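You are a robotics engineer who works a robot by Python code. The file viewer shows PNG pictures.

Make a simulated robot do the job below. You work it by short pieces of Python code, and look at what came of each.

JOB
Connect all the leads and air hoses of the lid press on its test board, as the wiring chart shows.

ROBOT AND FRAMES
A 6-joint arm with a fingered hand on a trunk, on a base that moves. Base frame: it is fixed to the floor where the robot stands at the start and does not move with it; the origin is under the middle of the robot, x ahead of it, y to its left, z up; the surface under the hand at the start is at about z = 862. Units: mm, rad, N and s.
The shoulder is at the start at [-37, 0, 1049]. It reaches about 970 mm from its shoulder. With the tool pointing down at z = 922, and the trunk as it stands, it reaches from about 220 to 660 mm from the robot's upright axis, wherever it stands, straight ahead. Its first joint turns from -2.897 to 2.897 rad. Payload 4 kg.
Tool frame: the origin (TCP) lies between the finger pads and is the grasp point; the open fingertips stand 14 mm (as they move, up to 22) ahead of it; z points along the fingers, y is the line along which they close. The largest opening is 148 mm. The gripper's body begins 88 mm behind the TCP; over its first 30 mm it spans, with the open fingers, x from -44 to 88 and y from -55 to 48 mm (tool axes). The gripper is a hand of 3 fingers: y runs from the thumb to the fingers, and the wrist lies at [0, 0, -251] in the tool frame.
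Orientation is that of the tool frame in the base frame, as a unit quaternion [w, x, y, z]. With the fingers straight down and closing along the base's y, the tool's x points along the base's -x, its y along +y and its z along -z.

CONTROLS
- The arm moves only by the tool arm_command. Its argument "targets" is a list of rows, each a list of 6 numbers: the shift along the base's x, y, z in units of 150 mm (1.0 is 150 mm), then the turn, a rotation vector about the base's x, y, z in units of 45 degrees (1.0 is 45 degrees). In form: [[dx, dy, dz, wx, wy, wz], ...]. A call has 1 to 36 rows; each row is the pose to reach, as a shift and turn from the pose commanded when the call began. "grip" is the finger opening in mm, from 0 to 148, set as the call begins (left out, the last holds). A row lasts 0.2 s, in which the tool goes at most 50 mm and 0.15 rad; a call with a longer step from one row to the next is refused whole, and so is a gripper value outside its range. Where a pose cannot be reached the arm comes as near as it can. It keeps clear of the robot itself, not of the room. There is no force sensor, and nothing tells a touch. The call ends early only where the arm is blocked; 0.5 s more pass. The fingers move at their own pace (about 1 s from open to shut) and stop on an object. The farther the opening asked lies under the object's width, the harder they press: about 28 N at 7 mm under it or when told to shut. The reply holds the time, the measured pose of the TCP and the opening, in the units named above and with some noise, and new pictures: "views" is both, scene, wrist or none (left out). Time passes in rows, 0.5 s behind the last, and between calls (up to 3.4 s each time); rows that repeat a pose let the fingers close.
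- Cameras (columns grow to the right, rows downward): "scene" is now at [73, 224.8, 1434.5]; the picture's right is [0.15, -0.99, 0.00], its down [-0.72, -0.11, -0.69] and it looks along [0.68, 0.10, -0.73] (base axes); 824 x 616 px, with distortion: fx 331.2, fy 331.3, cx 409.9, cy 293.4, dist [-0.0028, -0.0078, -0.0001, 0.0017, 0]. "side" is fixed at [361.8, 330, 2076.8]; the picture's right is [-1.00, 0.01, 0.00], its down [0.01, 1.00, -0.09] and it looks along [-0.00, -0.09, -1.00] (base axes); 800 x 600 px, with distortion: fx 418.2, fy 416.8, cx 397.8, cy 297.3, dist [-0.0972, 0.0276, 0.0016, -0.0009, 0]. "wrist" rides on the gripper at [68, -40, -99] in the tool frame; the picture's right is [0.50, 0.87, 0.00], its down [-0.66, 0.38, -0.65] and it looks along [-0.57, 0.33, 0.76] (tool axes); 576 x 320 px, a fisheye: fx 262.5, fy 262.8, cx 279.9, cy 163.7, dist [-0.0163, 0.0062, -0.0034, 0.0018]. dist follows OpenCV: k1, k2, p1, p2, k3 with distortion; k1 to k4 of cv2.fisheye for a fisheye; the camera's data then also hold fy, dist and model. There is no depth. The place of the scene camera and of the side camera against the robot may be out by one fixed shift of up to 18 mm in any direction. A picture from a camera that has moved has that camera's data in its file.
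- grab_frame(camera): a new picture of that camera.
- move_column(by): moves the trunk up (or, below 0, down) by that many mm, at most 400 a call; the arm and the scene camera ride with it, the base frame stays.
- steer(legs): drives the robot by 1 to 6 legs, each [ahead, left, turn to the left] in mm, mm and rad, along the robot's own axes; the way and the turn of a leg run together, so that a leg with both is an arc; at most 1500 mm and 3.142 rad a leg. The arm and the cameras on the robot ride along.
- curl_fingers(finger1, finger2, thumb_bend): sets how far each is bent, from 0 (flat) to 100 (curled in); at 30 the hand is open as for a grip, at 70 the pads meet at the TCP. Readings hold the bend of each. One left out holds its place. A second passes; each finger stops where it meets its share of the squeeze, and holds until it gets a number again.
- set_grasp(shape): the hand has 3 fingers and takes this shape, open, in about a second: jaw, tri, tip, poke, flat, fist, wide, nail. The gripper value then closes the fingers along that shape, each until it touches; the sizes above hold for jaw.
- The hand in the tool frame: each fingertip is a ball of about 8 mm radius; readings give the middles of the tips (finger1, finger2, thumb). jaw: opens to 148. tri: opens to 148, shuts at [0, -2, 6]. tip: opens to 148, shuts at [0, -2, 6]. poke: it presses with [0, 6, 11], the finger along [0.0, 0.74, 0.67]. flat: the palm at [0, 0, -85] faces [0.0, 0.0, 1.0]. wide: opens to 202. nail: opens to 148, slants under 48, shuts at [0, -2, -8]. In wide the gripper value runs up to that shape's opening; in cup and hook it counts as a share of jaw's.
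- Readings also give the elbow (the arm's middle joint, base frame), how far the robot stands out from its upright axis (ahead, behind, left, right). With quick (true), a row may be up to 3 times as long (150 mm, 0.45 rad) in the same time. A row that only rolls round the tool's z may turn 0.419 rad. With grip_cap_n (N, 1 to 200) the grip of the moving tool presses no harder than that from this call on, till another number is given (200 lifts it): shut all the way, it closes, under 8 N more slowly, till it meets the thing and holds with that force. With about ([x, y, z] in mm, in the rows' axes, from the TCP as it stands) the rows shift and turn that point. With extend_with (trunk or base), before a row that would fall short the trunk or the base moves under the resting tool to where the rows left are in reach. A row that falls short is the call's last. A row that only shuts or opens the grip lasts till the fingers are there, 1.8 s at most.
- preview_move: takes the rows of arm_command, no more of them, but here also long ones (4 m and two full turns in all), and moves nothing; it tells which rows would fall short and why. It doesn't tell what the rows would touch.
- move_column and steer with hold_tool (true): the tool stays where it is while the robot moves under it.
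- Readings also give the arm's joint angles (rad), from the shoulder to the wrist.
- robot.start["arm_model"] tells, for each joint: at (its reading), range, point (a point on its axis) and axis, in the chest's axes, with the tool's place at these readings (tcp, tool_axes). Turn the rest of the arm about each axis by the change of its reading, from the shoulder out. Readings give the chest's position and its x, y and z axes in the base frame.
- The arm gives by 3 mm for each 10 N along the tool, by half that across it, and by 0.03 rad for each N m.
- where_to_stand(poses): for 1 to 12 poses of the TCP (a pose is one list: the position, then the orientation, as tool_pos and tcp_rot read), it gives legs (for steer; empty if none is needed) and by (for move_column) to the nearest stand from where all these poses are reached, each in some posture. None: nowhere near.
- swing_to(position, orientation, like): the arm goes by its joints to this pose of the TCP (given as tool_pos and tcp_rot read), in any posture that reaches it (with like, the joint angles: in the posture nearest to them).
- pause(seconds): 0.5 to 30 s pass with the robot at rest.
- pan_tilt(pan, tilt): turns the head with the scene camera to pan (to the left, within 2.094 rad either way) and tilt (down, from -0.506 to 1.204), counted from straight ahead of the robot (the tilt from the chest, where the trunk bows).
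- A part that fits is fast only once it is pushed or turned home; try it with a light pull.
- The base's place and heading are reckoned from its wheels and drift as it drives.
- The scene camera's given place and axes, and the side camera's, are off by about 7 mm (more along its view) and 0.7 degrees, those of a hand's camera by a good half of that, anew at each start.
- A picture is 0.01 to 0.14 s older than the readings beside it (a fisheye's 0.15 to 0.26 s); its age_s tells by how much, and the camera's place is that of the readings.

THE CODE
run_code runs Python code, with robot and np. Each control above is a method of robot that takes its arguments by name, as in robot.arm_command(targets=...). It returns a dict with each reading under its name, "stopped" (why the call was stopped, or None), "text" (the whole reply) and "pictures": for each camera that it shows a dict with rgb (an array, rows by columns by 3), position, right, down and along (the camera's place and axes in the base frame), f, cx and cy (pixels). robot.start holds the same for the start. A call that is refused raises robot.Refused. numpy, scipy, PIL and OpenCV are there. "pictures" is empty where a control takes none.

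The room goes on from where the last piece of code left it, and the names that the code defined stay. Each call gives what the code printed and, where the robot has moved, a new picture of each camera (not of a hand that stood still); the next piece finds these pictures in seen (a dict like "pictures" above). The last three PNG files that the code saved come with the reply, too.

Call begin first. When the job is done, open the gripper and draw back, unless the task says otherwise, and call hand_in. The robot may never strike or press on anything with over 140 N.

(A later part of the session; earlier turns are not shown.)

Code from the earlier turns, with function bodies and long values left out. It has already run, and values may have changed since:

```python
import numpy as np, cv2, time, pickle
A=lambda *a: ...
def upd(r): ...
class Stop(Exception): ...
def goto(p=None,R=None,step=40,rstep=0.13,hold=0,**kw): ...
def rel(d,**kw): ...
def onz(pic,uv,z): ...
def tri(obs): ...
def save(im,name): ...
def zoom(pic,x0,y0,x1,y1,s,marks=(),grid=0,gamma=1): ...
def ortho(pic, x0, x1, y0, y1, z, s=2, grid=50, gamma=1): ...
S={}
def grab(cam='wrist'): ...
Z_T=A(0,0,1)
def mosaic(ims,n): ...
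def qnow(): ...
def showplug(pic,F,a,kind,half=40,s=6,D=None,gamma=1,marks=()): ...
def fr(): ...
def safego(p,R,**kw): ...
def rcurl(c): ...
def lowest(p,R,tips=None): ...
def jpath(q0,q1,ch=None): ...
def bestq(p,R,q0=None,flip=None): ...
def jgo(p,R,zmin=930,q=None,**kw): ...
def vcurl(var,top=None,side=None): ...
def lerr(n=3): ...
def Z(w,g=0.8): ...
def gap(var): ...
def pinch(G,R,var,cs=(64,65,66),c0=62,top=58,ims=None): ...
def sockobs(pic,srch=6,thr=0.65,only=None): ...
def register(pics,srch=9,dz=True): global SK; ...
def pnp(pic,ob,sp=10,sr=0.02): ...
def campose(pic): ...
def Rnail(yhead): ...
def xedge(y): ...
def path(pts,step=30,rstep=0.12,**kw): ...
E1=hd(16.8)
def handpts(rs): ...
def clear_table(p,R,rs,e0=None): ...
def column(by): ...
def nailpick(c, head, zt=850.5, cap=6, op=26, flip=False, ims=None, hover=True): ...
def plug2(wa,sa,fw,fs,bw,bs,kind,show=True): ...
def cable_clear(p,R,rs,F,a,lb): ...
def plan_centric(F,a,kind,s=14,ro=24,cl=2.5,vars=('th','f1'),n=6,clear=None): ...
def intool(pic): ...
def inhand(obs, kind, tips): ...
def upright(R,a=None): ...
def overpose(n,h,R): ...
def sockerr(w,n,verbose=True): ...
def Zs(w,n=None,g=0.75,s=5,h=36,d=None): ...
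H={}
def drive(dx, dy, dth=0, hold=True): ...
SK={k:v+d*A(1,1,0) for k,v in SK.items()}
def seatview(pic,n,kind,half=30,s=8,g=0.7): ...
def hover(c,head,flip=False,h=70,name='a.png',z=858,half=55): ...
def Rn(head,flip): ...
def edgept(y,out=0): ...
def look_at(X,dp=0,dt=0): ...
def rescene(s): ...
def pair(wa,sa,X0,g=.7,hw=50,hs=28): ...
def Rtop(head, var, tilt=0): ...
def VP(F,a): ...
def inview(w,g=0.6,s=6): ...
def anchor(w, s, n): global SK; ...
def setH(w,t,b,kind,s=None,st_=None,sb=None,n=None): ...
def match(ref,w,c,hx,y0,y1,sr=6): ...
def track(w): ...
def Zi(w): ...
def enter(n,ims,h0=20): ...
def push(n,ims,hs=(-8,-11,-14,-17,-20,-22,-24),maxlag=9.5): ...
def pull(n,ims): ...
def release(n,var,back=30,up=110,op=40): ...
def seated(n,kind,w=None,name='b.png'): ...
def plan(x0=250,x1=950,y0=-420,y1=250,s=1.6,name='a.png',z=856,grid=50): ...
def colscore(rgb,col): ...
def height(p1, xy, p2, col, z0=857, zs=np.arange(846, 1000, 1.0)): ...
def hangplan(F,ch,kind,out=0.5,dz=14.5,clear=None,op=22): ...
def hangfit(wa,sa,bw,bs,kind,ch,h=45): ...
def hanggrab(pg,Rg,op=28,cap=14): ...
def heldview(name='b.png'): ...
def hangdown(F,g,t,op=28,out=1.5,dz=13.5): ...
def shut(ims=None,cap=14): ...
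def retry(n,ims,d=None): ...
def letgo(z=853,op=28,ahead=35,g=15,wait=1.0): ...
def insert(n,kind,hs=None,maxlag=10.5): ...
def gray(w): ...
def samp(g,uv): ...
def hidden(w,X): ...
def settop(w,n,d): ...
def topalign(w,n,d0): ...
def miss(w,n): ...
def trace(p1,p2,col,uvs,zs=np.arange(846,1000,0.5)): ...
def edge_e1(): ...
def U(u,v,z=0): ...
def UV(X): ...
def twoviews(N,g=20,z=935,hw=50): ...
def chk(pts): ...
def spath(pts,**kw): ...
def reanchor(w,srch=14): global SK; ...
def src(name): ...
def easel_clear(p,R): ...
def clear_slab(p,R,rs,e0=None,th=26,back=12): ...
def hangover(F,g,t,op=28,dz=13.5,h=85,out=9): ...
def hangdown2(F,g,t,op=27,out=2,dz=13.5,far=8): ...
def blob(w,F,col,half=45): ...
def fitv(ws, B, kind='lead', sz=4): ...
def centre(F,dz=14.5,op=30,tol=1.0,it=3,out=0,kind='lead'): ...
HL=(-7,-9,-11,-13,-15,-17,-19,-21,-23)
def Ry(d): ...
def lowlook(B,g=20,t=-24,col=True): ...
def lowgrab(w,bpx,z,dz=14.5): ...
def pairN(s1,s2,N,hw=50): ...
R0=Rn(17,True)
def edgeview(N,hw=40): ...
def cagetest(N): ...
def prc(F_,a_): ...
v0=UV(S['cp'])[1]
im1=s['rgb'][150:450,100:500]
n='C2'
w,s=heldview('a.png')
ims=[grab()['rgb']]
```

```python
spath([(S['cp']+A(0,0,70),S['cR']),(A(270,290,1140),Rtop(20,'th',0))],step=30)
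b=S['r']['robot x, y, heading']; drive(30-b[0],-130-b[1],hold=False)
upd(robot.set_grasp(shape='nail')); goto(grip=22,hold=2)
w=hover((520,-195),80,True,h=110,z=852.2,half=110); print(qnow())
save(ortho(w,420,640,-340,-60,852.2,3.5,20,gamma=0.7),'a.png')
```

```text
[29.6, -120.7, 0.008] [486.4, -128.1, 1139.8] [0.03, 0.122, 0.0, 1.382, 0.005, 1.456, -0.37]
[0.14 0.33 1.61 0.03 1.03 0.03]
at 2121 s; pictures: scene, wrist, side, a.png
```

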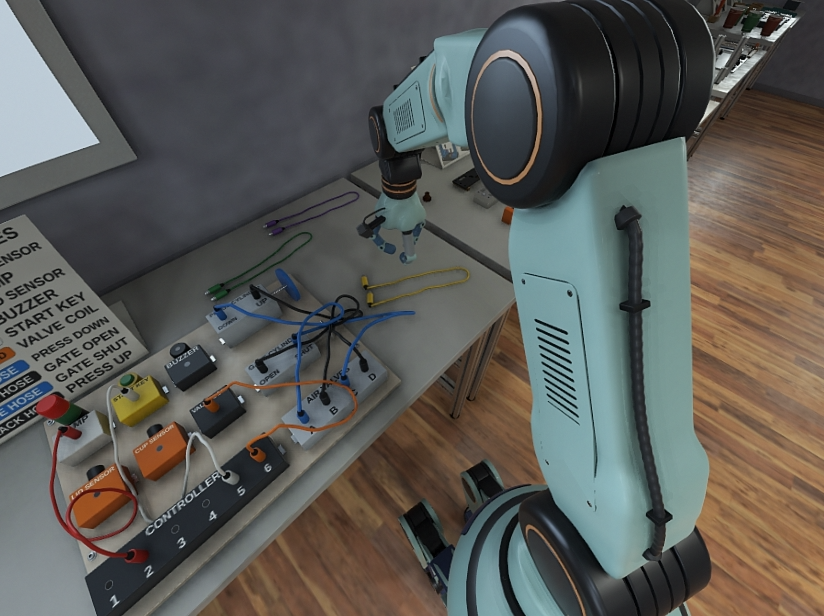

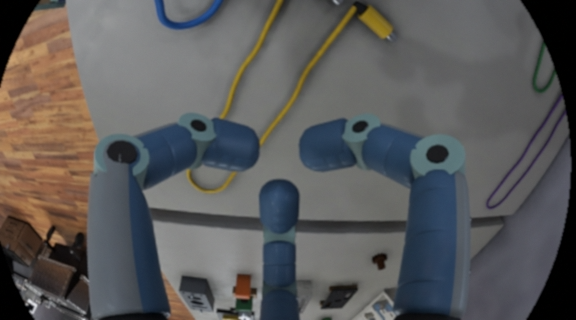

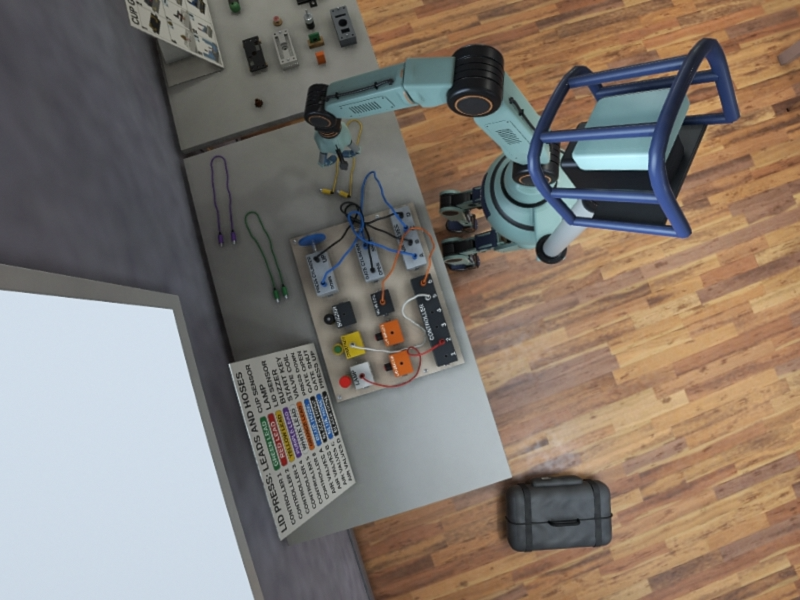

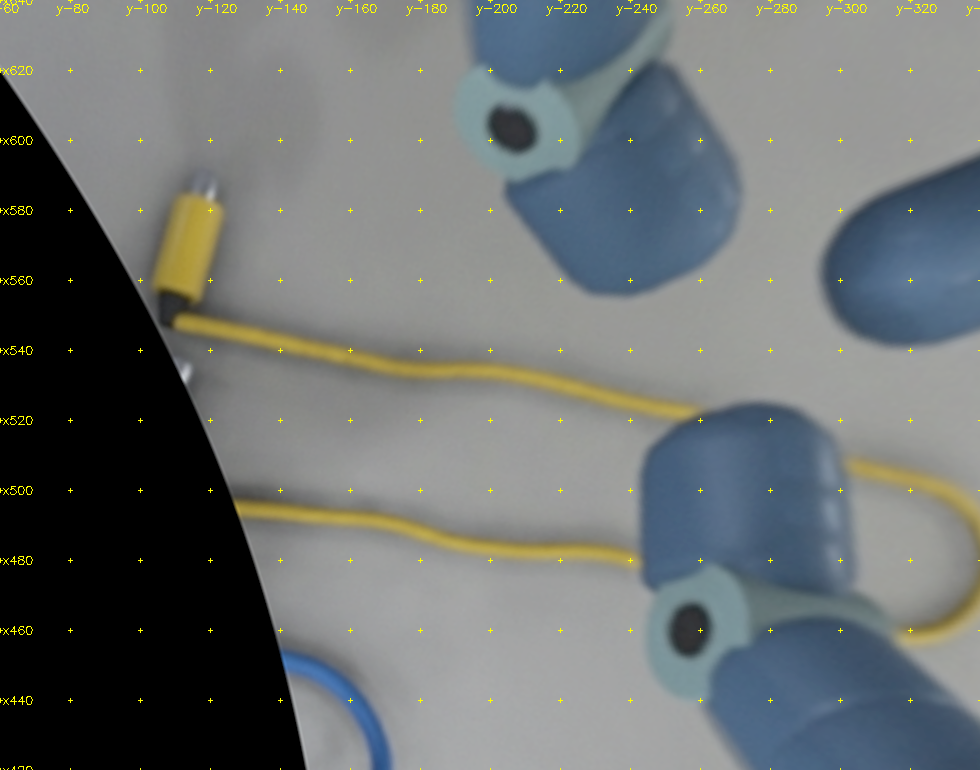

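```python
s=rescene(grab('scene')); sd=grab('side')
save(np.hstack([zoom(s,290,270,430,350,5,grid=10,gamma=0.7),zoom(sd,325,165,395,245,5,grid=10,gamma=0.7)]),'a.png')
```

```text
scene pnp 5 [ 5.52 -4.7   2.11  0.34  0.41 -1.21] 0.04
at 2121 s; pictures: a.png
```

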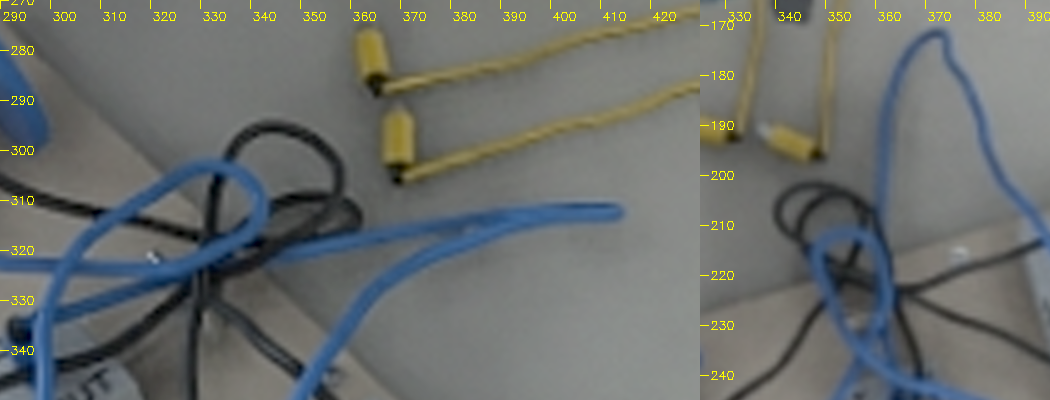

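```python
for a_,b_ in (((341,308),(356,211)),((351,297),(347,202)),((351,297),(353,204)),((361,313),(353,204)),((361,313),(347,202)),((414,312),(372,171)),((369.5,306),(348.5,196))):
    print(tri([(s,a_),(sd,b_)]))
R=Rn(86,True); print(A(538,-180,848)+R@A(72,-42,-100))
```

```text
(array([477.66, -26.63, 914.69]), array([4.8, 4.8]))
(array([504.98, -57.55, 901.34]), array([4.75, 4.75]))
(array([485.99, -49.13, 922.77]), array([8.87, 8.87]))
(array([493.05, -67.98, 851.03]), array([5.89, 5.89]))
(array([513.44, -77.72, 825.26]), array([1.38, 1.38]))
(array([ 434.84, -168.42,  858.34]), array([5.39, 5.39]))
(array([507.44, -94.9 , 843.51]), array([5.21, 5.21]))
[ 501.12 -105.25  948.  ]
at 2121 s; pictures: none, as the robot has not moved
```

```python
ims=[]
nailpick((534,-180),86,zt=848,flip=True,op=20,cap=7,ims=ims)
for k in range(3): rel([0,0,8],step=8)
goto(hold=2); ims.append(Z(grab())); fr()
save(mosaic(ims,3),'a.png')
```

```text
e [0.11 0.11 0.87] down [ 0.41 -2.69  1.6 ]
r [17.88 17.23 18.8 ] z [-9.1 -9.2 -9.2] bend [70.0, 70.0, 58.0] world z [858.66 858.84 858.8 ]
width 0.5
r [9.61 9.16 9.  ] z [-9.1 -8.  -7.6] bend [74.0, 74.0, 63.0] world z [860.49 859.44 858.97]
r [7.69 9.01 9.  ] z [-7.3 -6.8 -7.6] bend [74.0, 74.0, 63.0] world z [880.18 879.72 880.5 ]
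at 2130 s; pictures: scene, wrist, side, a.png
```

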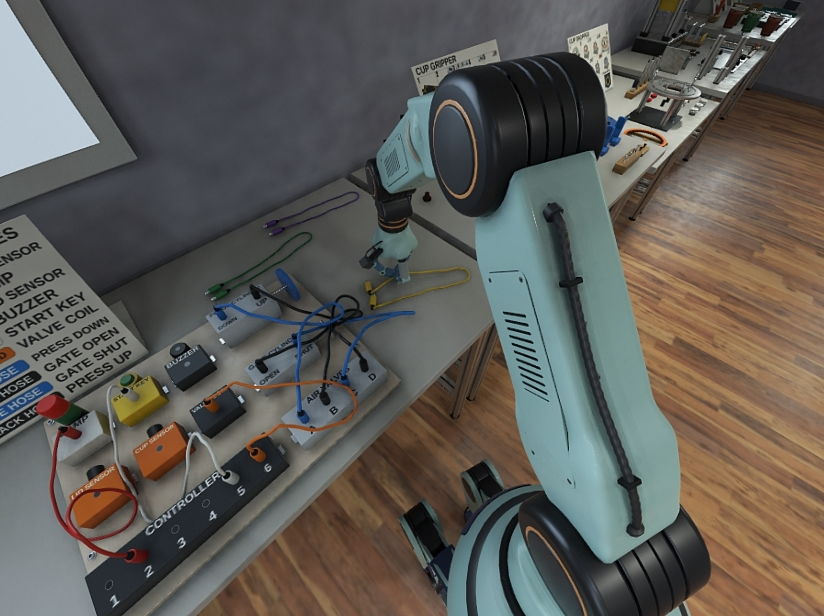

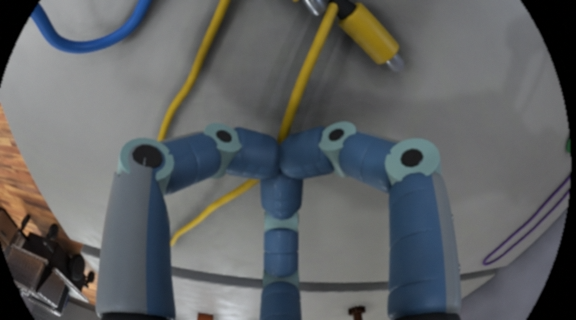

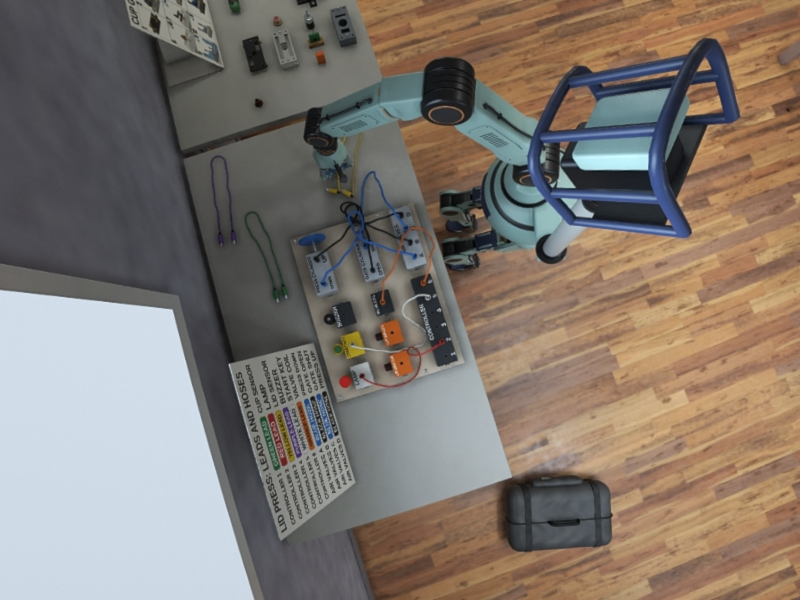

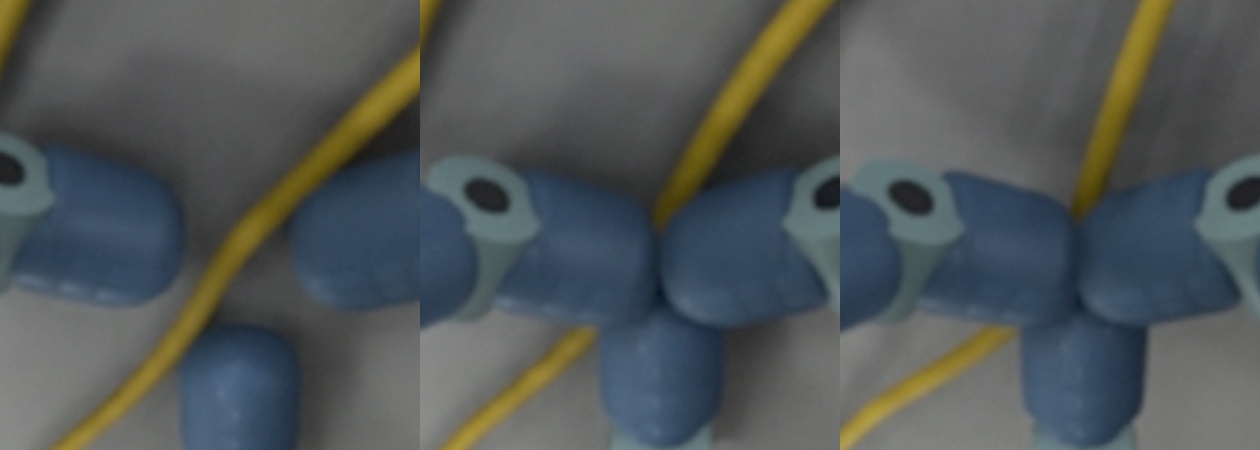

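```python
spath([(A(535,-185,960),Rn(86,True)),(A(520,-200,1130),Ry(-10)@Rn(60,True)),(A(505,-200,1250),Ry(-20)@Rn(35,True)),(A(485,-190,1370),Ry(-28)@R0)],step=12); goto(hold=3); fr()
s=grab('scene'); save(s['rgb'],'a.png')
drive(0,-55,hold=False); drive(-235,0,hold=False); print(UV(S['p']))
code='''
def layright(pf=(688,-125)):
    R1=Rn(0,True)
    spath([(A(262,-252,1250),Ry(-20)@R1),(A(310,-240,1120),Ry(-8)@R1),(A(400,-212,1070),R1)],step=14); goto(hold=1)
    b=S['r']['robot x, y, heading']; drive(-10-b[0],-133-b[1])
    spath([(A(520,-178,1020),R1)],step=12)
    b=S['r']['robot x, y, heading']; drive(106-b[0],-130-b[1])
    spath([(A(630,-143,960),R1)],step=12); goto(hold=2)
    spath([(A(pf[0]-20,pf[1]-6,925),R1),(A(pf[0]-6,pf[1]-2,885),R1),(A(*pf,860),R1)],step=7); goto(hold=2)
    sd=grab('side'); save(zoom(sd,380,130,450,190,10,grid=10,gamma=0.8),'b.png')
'''
open('lib18.py','a').write(code); exec(code)
layright()
```

```text
r [8.67 9.01 7.9 ] z [-7.4 -6.8 -8.6] bend [74.0, 74.0, 63.0] world z [1381.71 1374.64 1377.72]
[25.0, -174.0, 0.007] [484.0, -247.7, 1370.5] [0.265, -0.044, 0.0, 1.004, 0.162, 1.534, 1.061]
[-207.6, -171.0, 0.006] [248.0, -247.6, 1370.7] [0.265, -0.044, 0.0, 1.004, 0.162, 1.534, 1.061]
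[ -77.3 -308.7 1370.7]
[-10.6, -137.8, 0.005] [399.7, -212.6, 1071.1] [0.192, 0.038, 0.0, 1.709, 0.035, 1.215, 1.379]
[105.5, -130.2, 0.001] [522.1, -178.2, 1019.4] [0.12, 0.08, 0.0, 1.803, 0.021, 1.08, 1.443]
at 2173 s; pictures: scene, wrist, side, a.png, b.png
```

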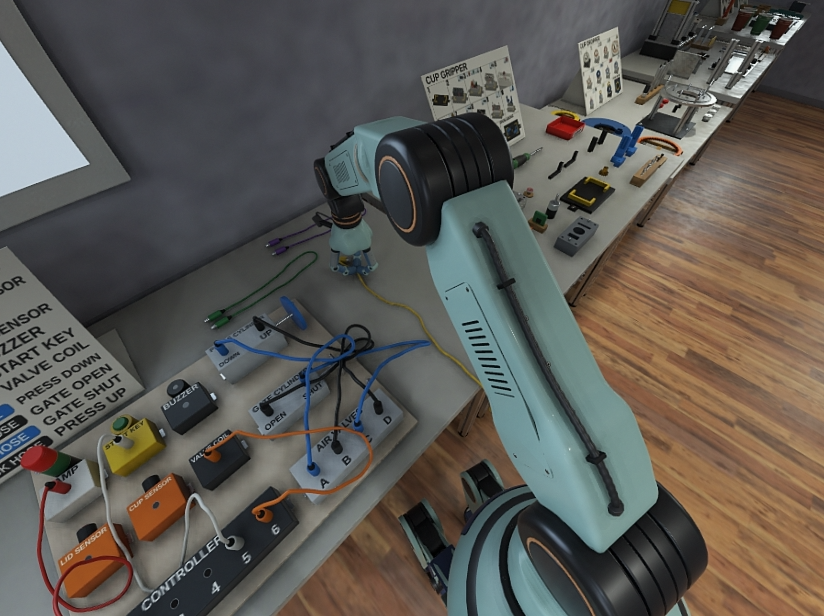

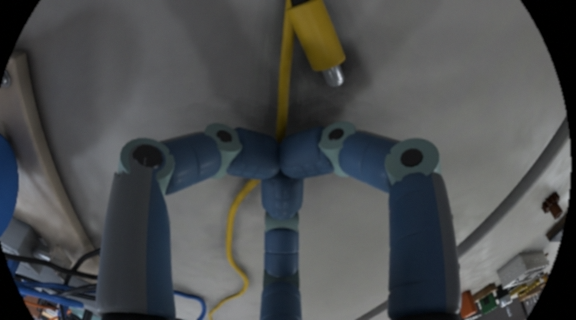

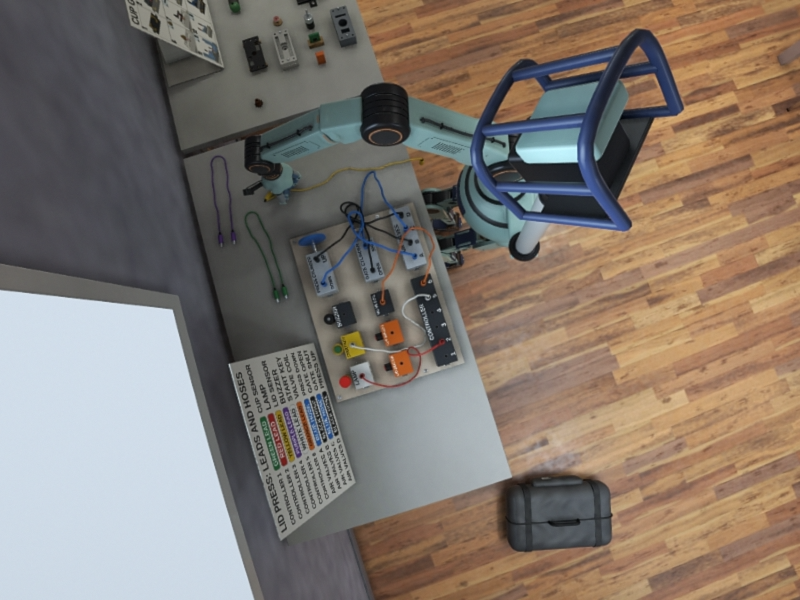

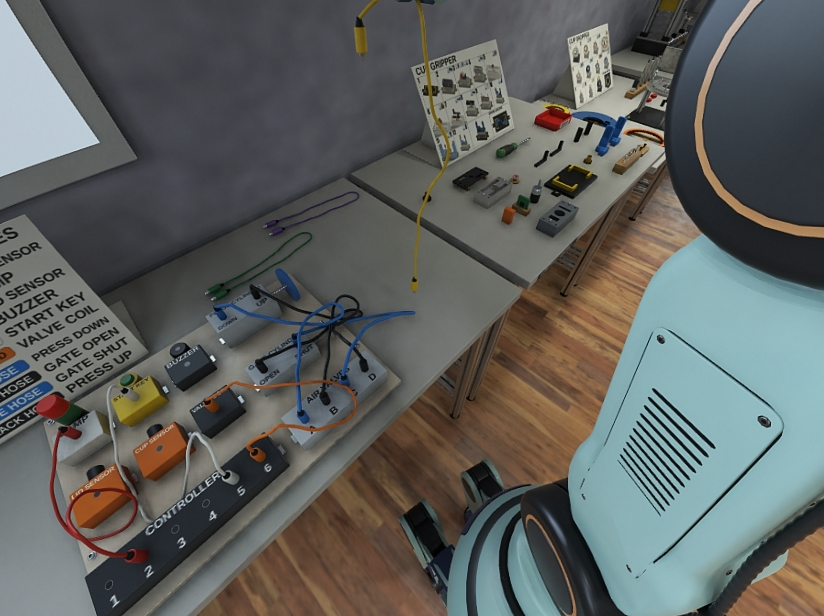

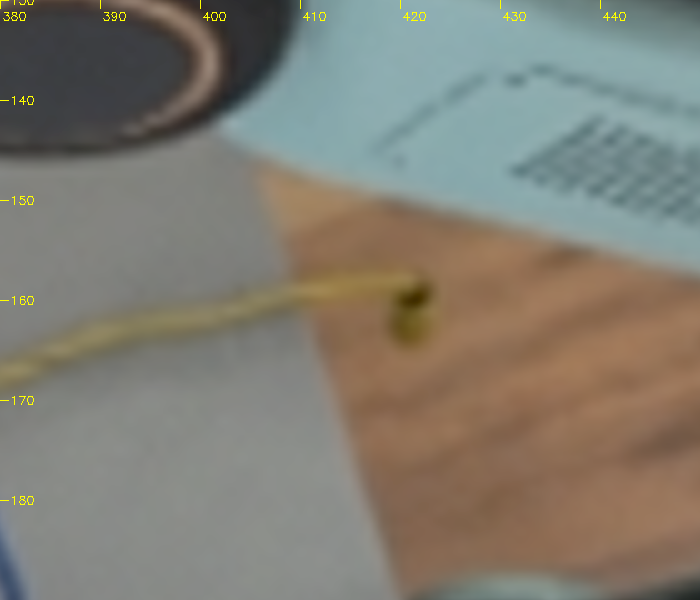

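```python
code='''
def cage2():
    p=S['cp'].copy(); goto([p[0],p[1],850],step=4,hold=1); ws=[grab()]
    goto(grip=12,hold=4); upd(robot.pause(seconds=1.5)); ws.append(grab()); goto(grip=17,hold=4); upd(robot.pause(seconds=2)); ws.append(grab())
    save(np.hstack([zoom(w_,180,0,360,300,2.8,grid=20,gamma=0.6) for w_ in ws]),'a.png')
    sd=grab('side'); save(zoom(sd,380,130,450,190,10,grid=10,gamma=0.8),'b.png')
def leave():
    p=S['cp'].copy(); goto(grip=22,hold=3); goto(p+A(0,0,14),step=4,hold=2); goto(p+A(-10,0,70),step=14,hold=2)
    spath([(A(560,-150,1040),Rn(0,True)),(A(480,-200,1060),Rtop(17,'th',-10))],step=30); upd(robot.set_grasp(shape='jaw'))
    s1=rescene(grab('scene')); drive(-330,-90,hold=False); s2=rescene(grab('scene'))
    pairN(s1,s2,A(280,-222,810),hw=45); return s1,s2
'''
open('lib18.py','a').write(code); exec(code)
cage2()
```

```text
at 2181 s; pictures: scene, wrist, side, a.png, b.png
```

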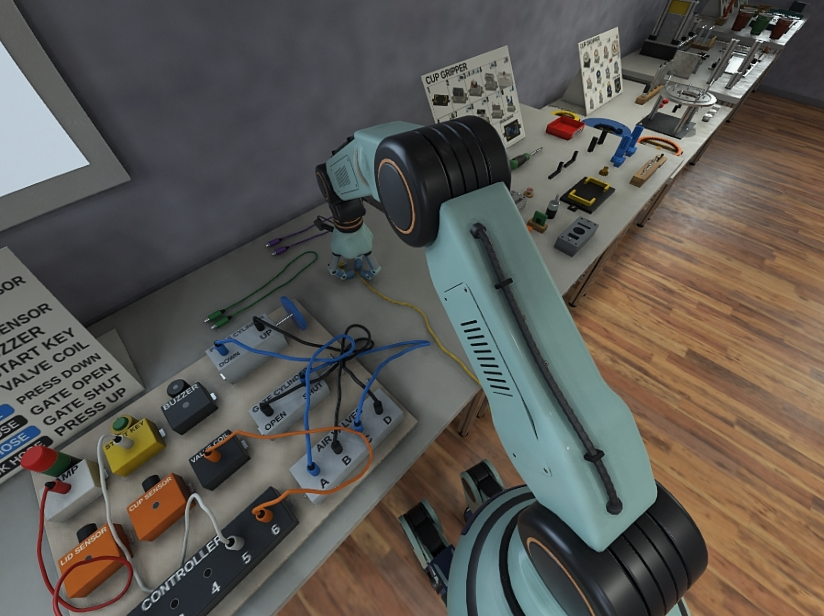

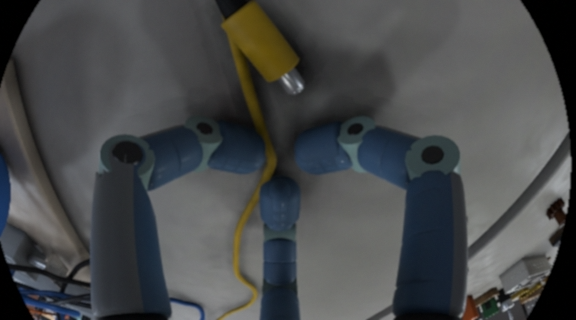

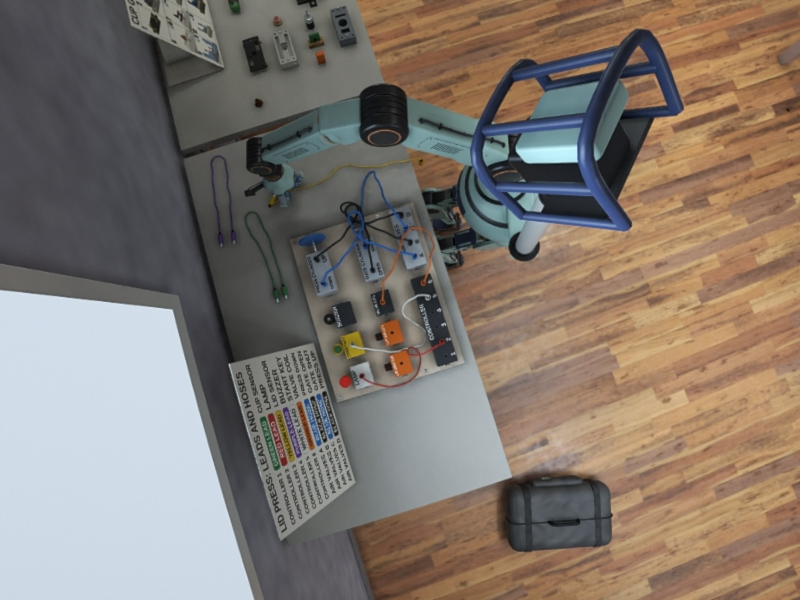

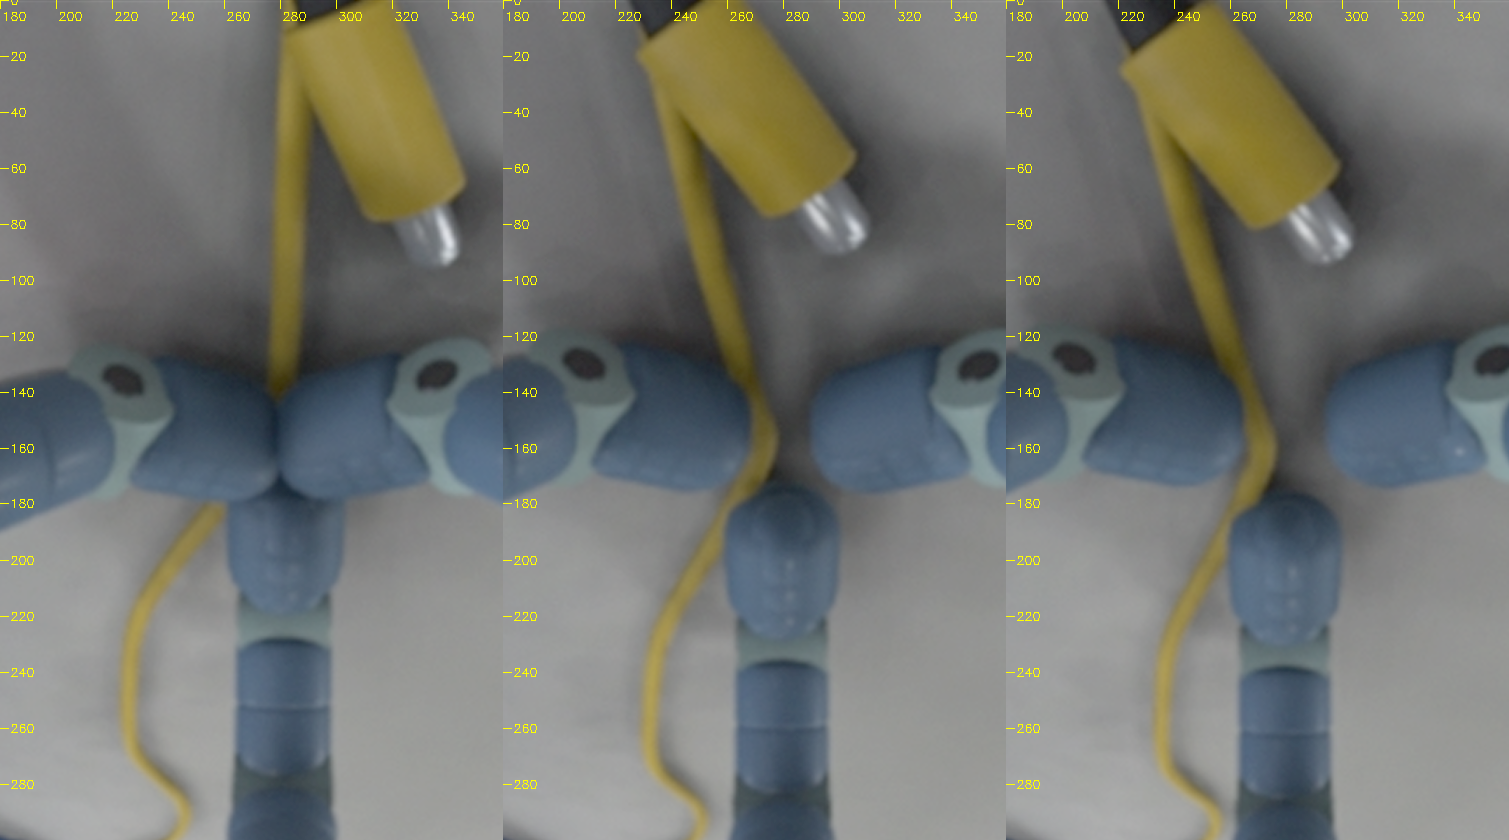

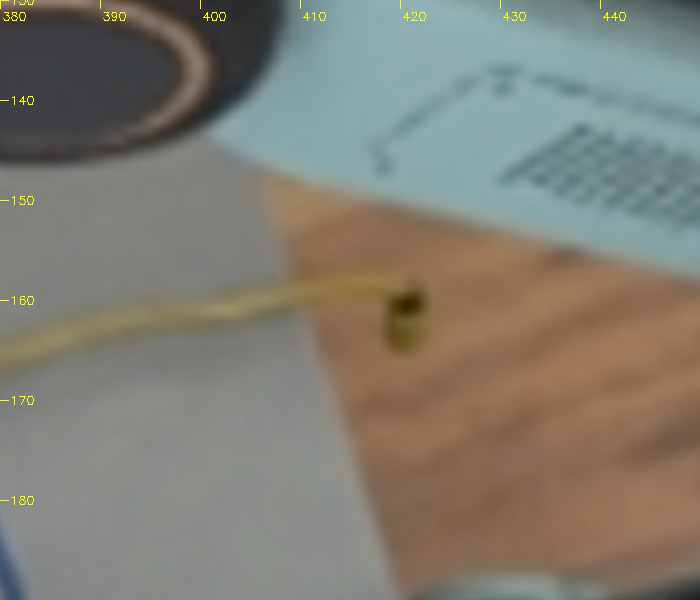

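```python
p=S['cp'].copy(); goto([p[0],p[1],848],step=3,hold=1); goto(grip=0,grip_cap_n=7,hold=5); fr()
goto(p+A(0,0,6),step=3); goto(p+18*E1+A(0,0,6),step=4,hold=2)
cage2()
```

```text
r [7.44 9.64 7.5 ] z [-6.4 -7.6 -7.2] bend [74.0, 74.0, 64.0] world z [856.74 857.89 857.47]
at 2193 s; pictures: scene, wrist, side, a.png, b.png
```

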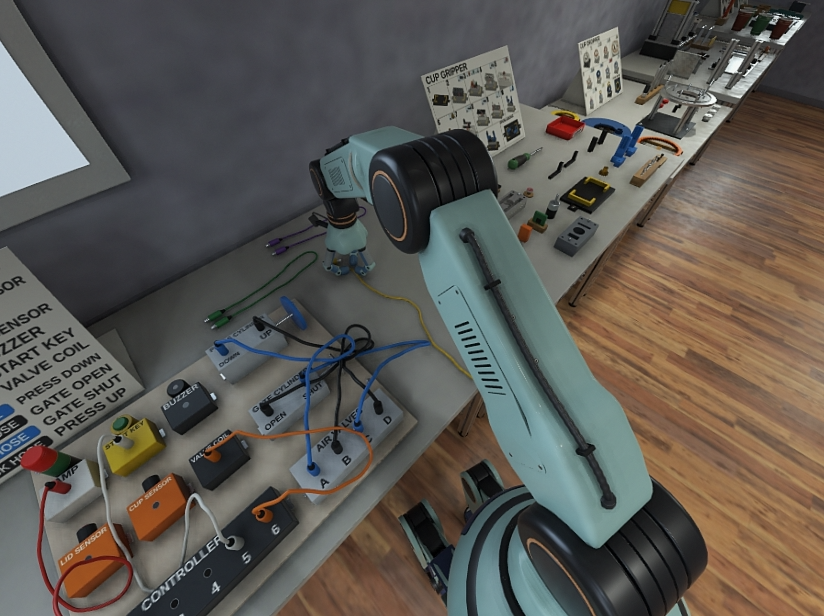

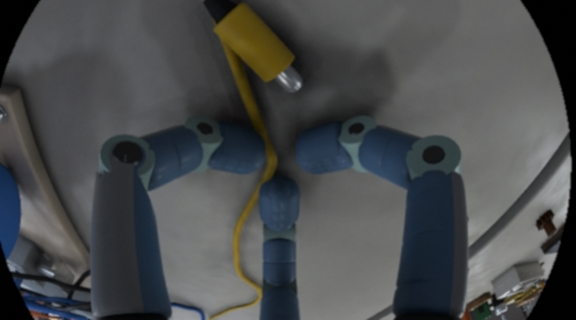

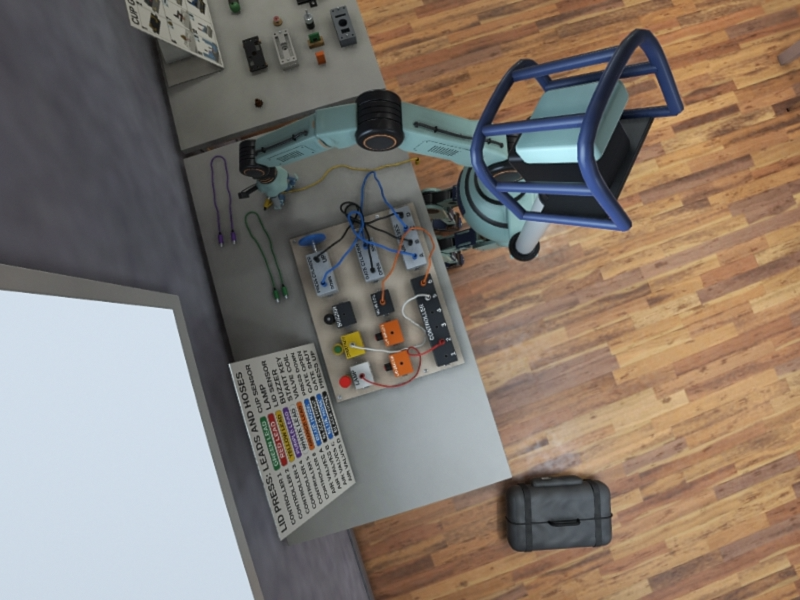

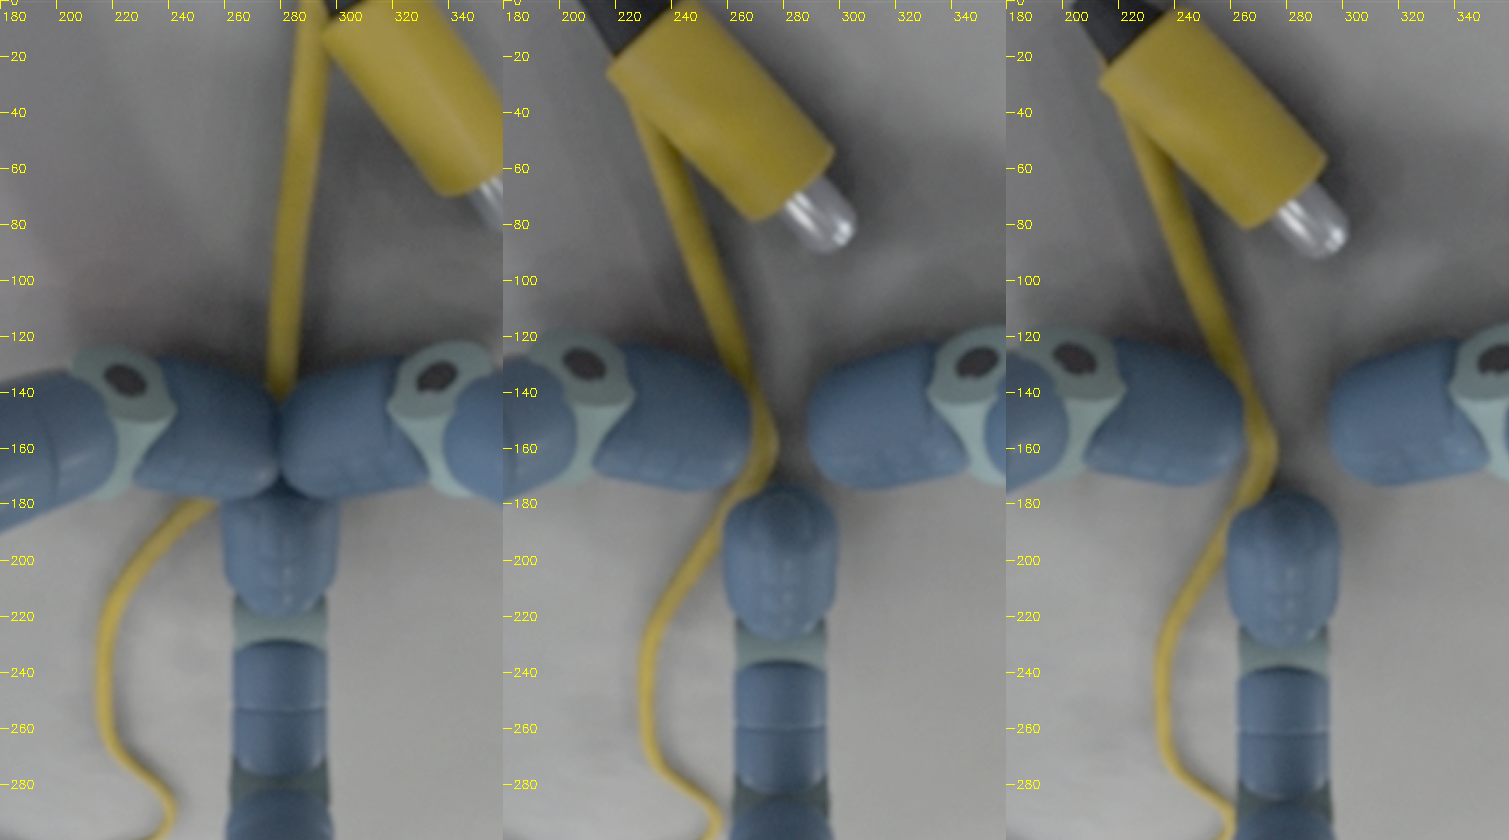

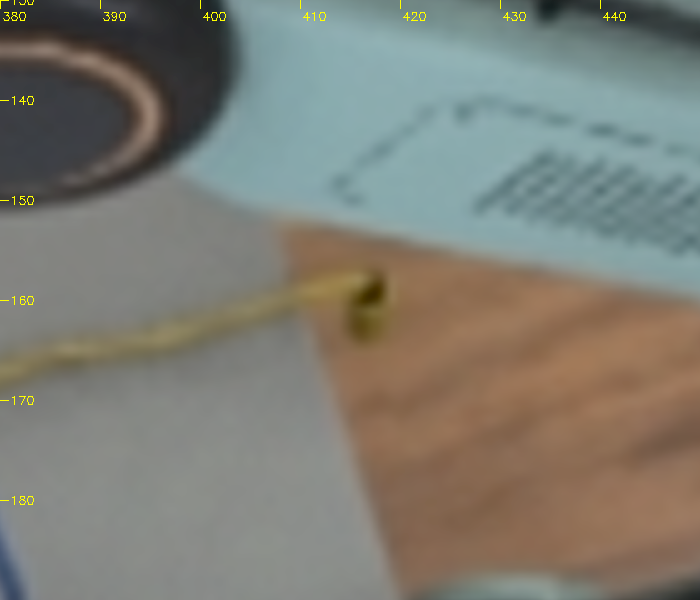

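```python
s1,s2=leave()
```

```text
[-222.9, -221.9, 0.001] [151.4, -290.4, 1060.6] [0.26, -0.148, 0.0, 1.988, 0.164, 0.979, -0.628]
scene pnp 6 [ 7.74 -2.87  0.8   0.68 -0.49 -1.78] 0.08
at 2206 s; pictures: scene, wrist, side, a.png
```

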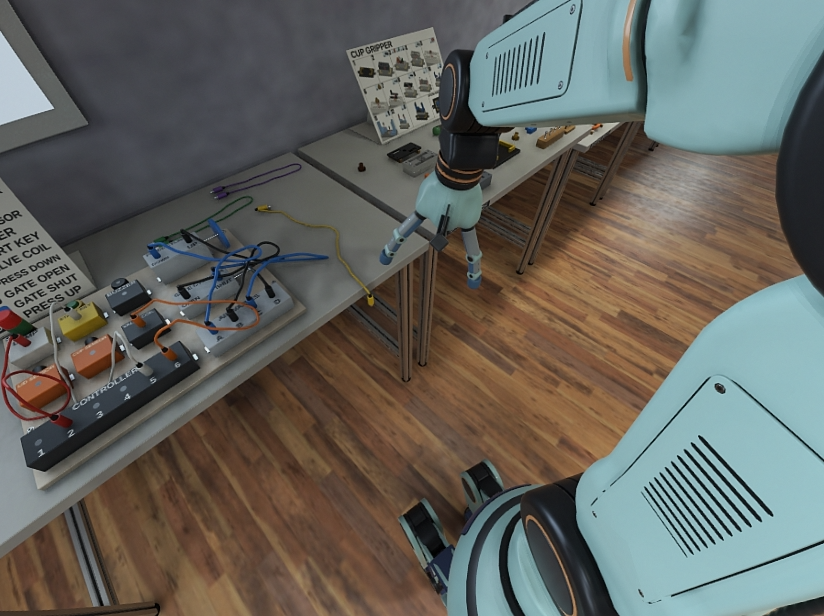

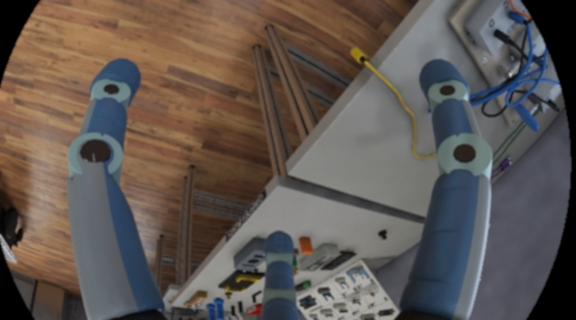

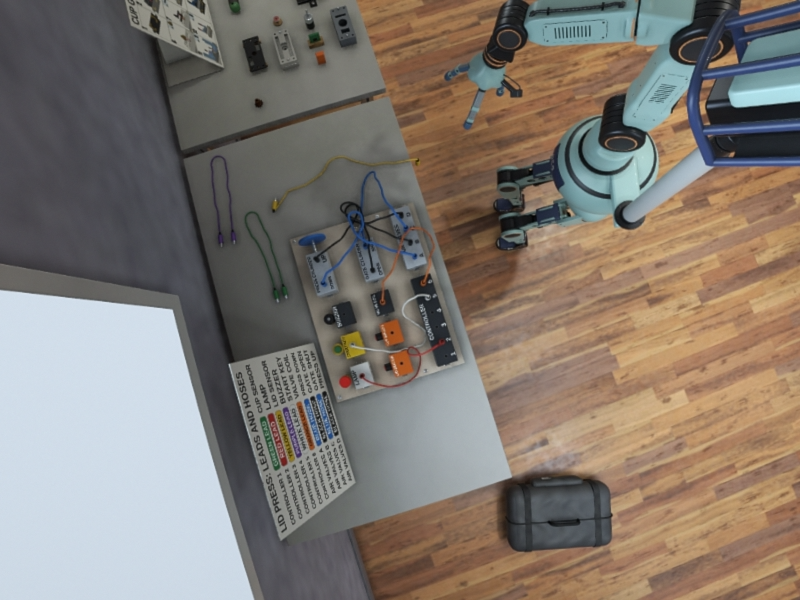

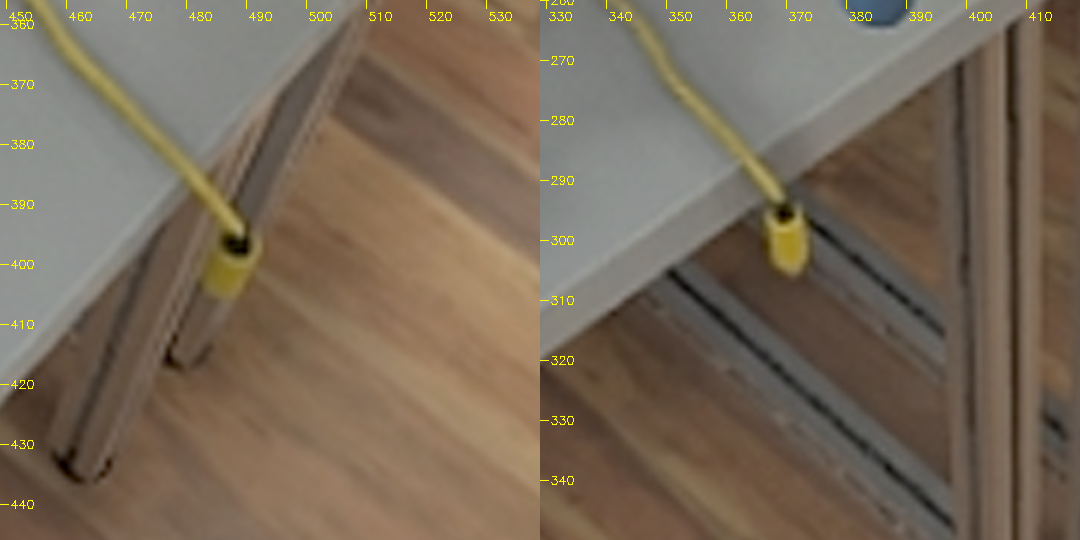

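```python
w=grab()
B,res=tri([(s1,(488,397.7)),(s2,(369.9,296.2))]); print(B,res,UV(B))
B,res=tri([(w,(361.3,57.5)),(s2,(369.9,296.2))]); print(B,res,UV(B))
for t in (-6,-10,-14):
    Rg=Rtop(17,'th',t); pg=B-A(0,0,10.5)-Rg@(6*Z_T); print(t,[round(clear_slab(pg-o*E1,Rg,[r]*3,back=200),1) for o,r in ((0,21),(0,30),(0,37.5),(12,37.5))])
w=lowlook(B,g=17,t=-13,col=False); print(qnow())
```

```text
[ 288.68 -211.32  834.25] [5.54 5.54] [ -27.9 -285.7  834.3]
[ 282.93 -214.34  843.97] [1.05 1.05] [ -34.3 -287.   844. ]
-6 [9.3, 6.3, 3.8, 15.6]
-10 [10.7, 7.8, 5.2, 17.2]
-14 [12.2, 9.2, 6.5, 18.5]
uv [ -34.3 -287.   844. ] clear 11.8
[array([ 0.03,  0.43,  1.88,  0.18,  0.45, -0.47]), array([ 0.07,  0.28,  2.05,  0.23,  0.42, -0.56])]
[ 0.07  0.28  2.05  0.22  0.43 -0.55]
at 2209 s; pictures: scene, wrist, side, a.png
```

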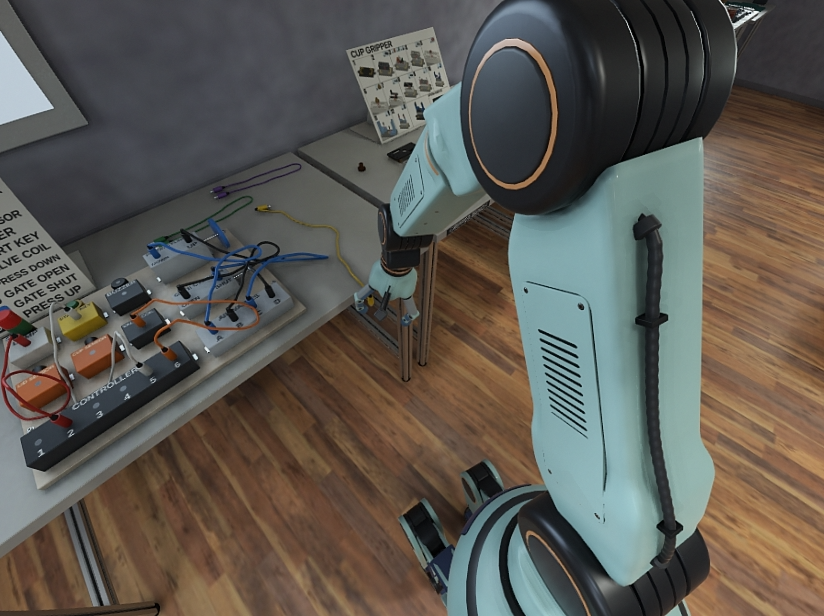

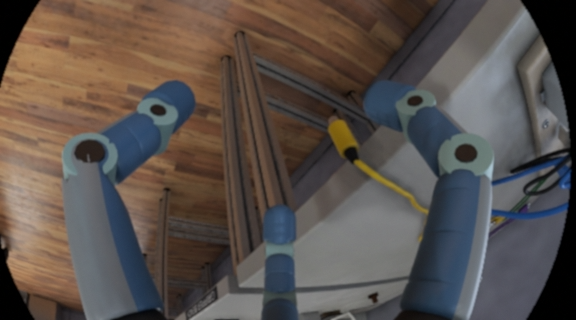

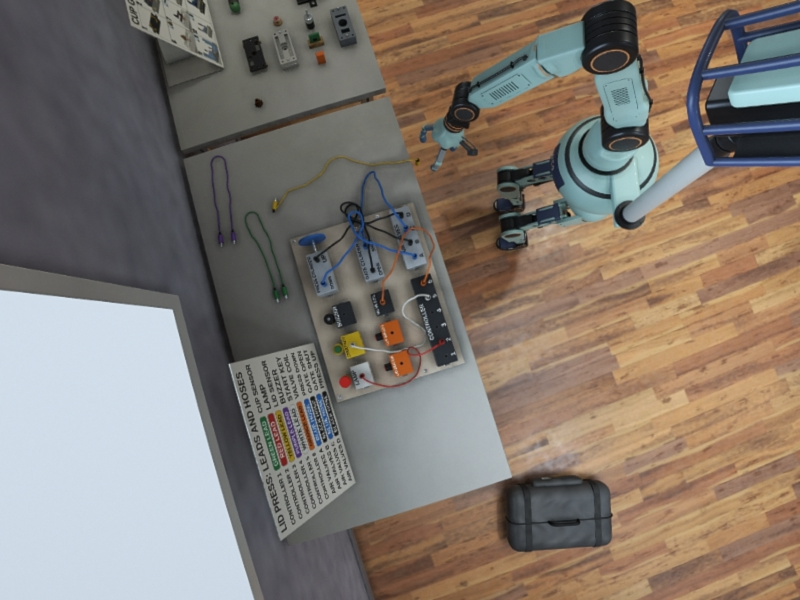

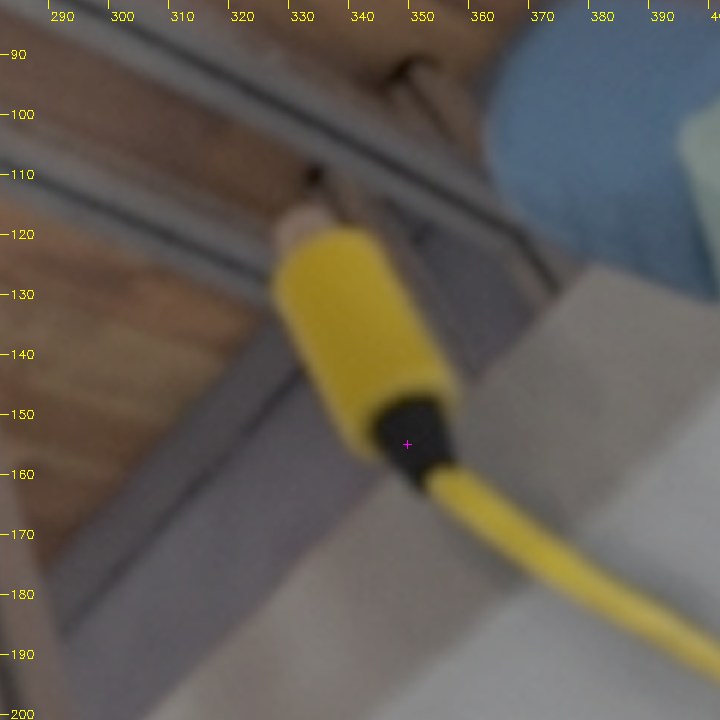

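```python
code='''
def lowgrab2(w,bpx,z,dz=14.5,op=46,minsc=17):
    Rg=S['cR'].copy(); F,a,sc=fitv([w],onz(w,bpx,z)); print(F,round(sc),UV(F)); ims=[]
    k=clear_slab(F+A(0,0,dz)-Rg@(6*Z_T),Rg,[op/2+7.5]*3,back=200); print('clear',round(k,1))
    if k<1.5: raise Stop()
    for i,o in enumerate((30,12,4,0,0)):
        d=F+A(0,0,dz)-(S['p']+S['R']@(6*Z_T))-o*E1
        if i==4 and np.linalg.norm(d)<1.3: break
        goto(S['cp']+d,step=8 if o>5 else 3,grip=op,hold=3); w=grab(); F1,a,sc=fitv([w],F+A(0,0,25),sz=5)
        print(o,F1,round(sc),'tool',S['R'].T@(F1+A(0,0,dz)-S['p'])); ims.append(showplug(w,F1,a,'lead',half=50,s=3.5,gamma=0.7)); save(np.hstack(ims),'a.png')
        if sc<minsc or np.linalg.norm(F1-F)>5.5: print('doubtful fit'); return F
        F=F1
    e=np.linalg.norm(F+A(0,0,dz)-(S['p']+S['R']@(6*Z_T)))
    if e<2.2: goto(grip=26,hold=3); r_=shut([Z(grab(),0.6)]); print('r',r_)
    return F
'''
open('lib18.py','a').write(code); exec(code)
B,res=tri([(w,(349.3,150.5)),(s2,(369.9,296.2))]); print(B,res)
F=lowgrab2(w,(349.3,150.5),B[2])
```

```text
[ 292.37 -216.19  833.28] [0.82 0.82]
[ 285.2  -213.95  814.22] 42 [ -32.  -287.3  814.2]
clear 6.1
30 [ 288.22 -213.48  810.02] 32 tool [-2.73 32.09 16.35]
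12 [ 287.29 -213.18  813.41] 37 tool [ 0.5  11.8   5.22]
4 [ 287.13 -213.94  811.28] 32 tool [0.54 4.   8.3 ]
0 [ 287.52 -211.92  812.67] 32 tool [-0.07  2.36  7.86]
0 [ 287.33 -211.43  813.22] 32 tool [0.8  2.46 7.03]
at 2217 s; pictures: scene, wrist, side, a.png
```

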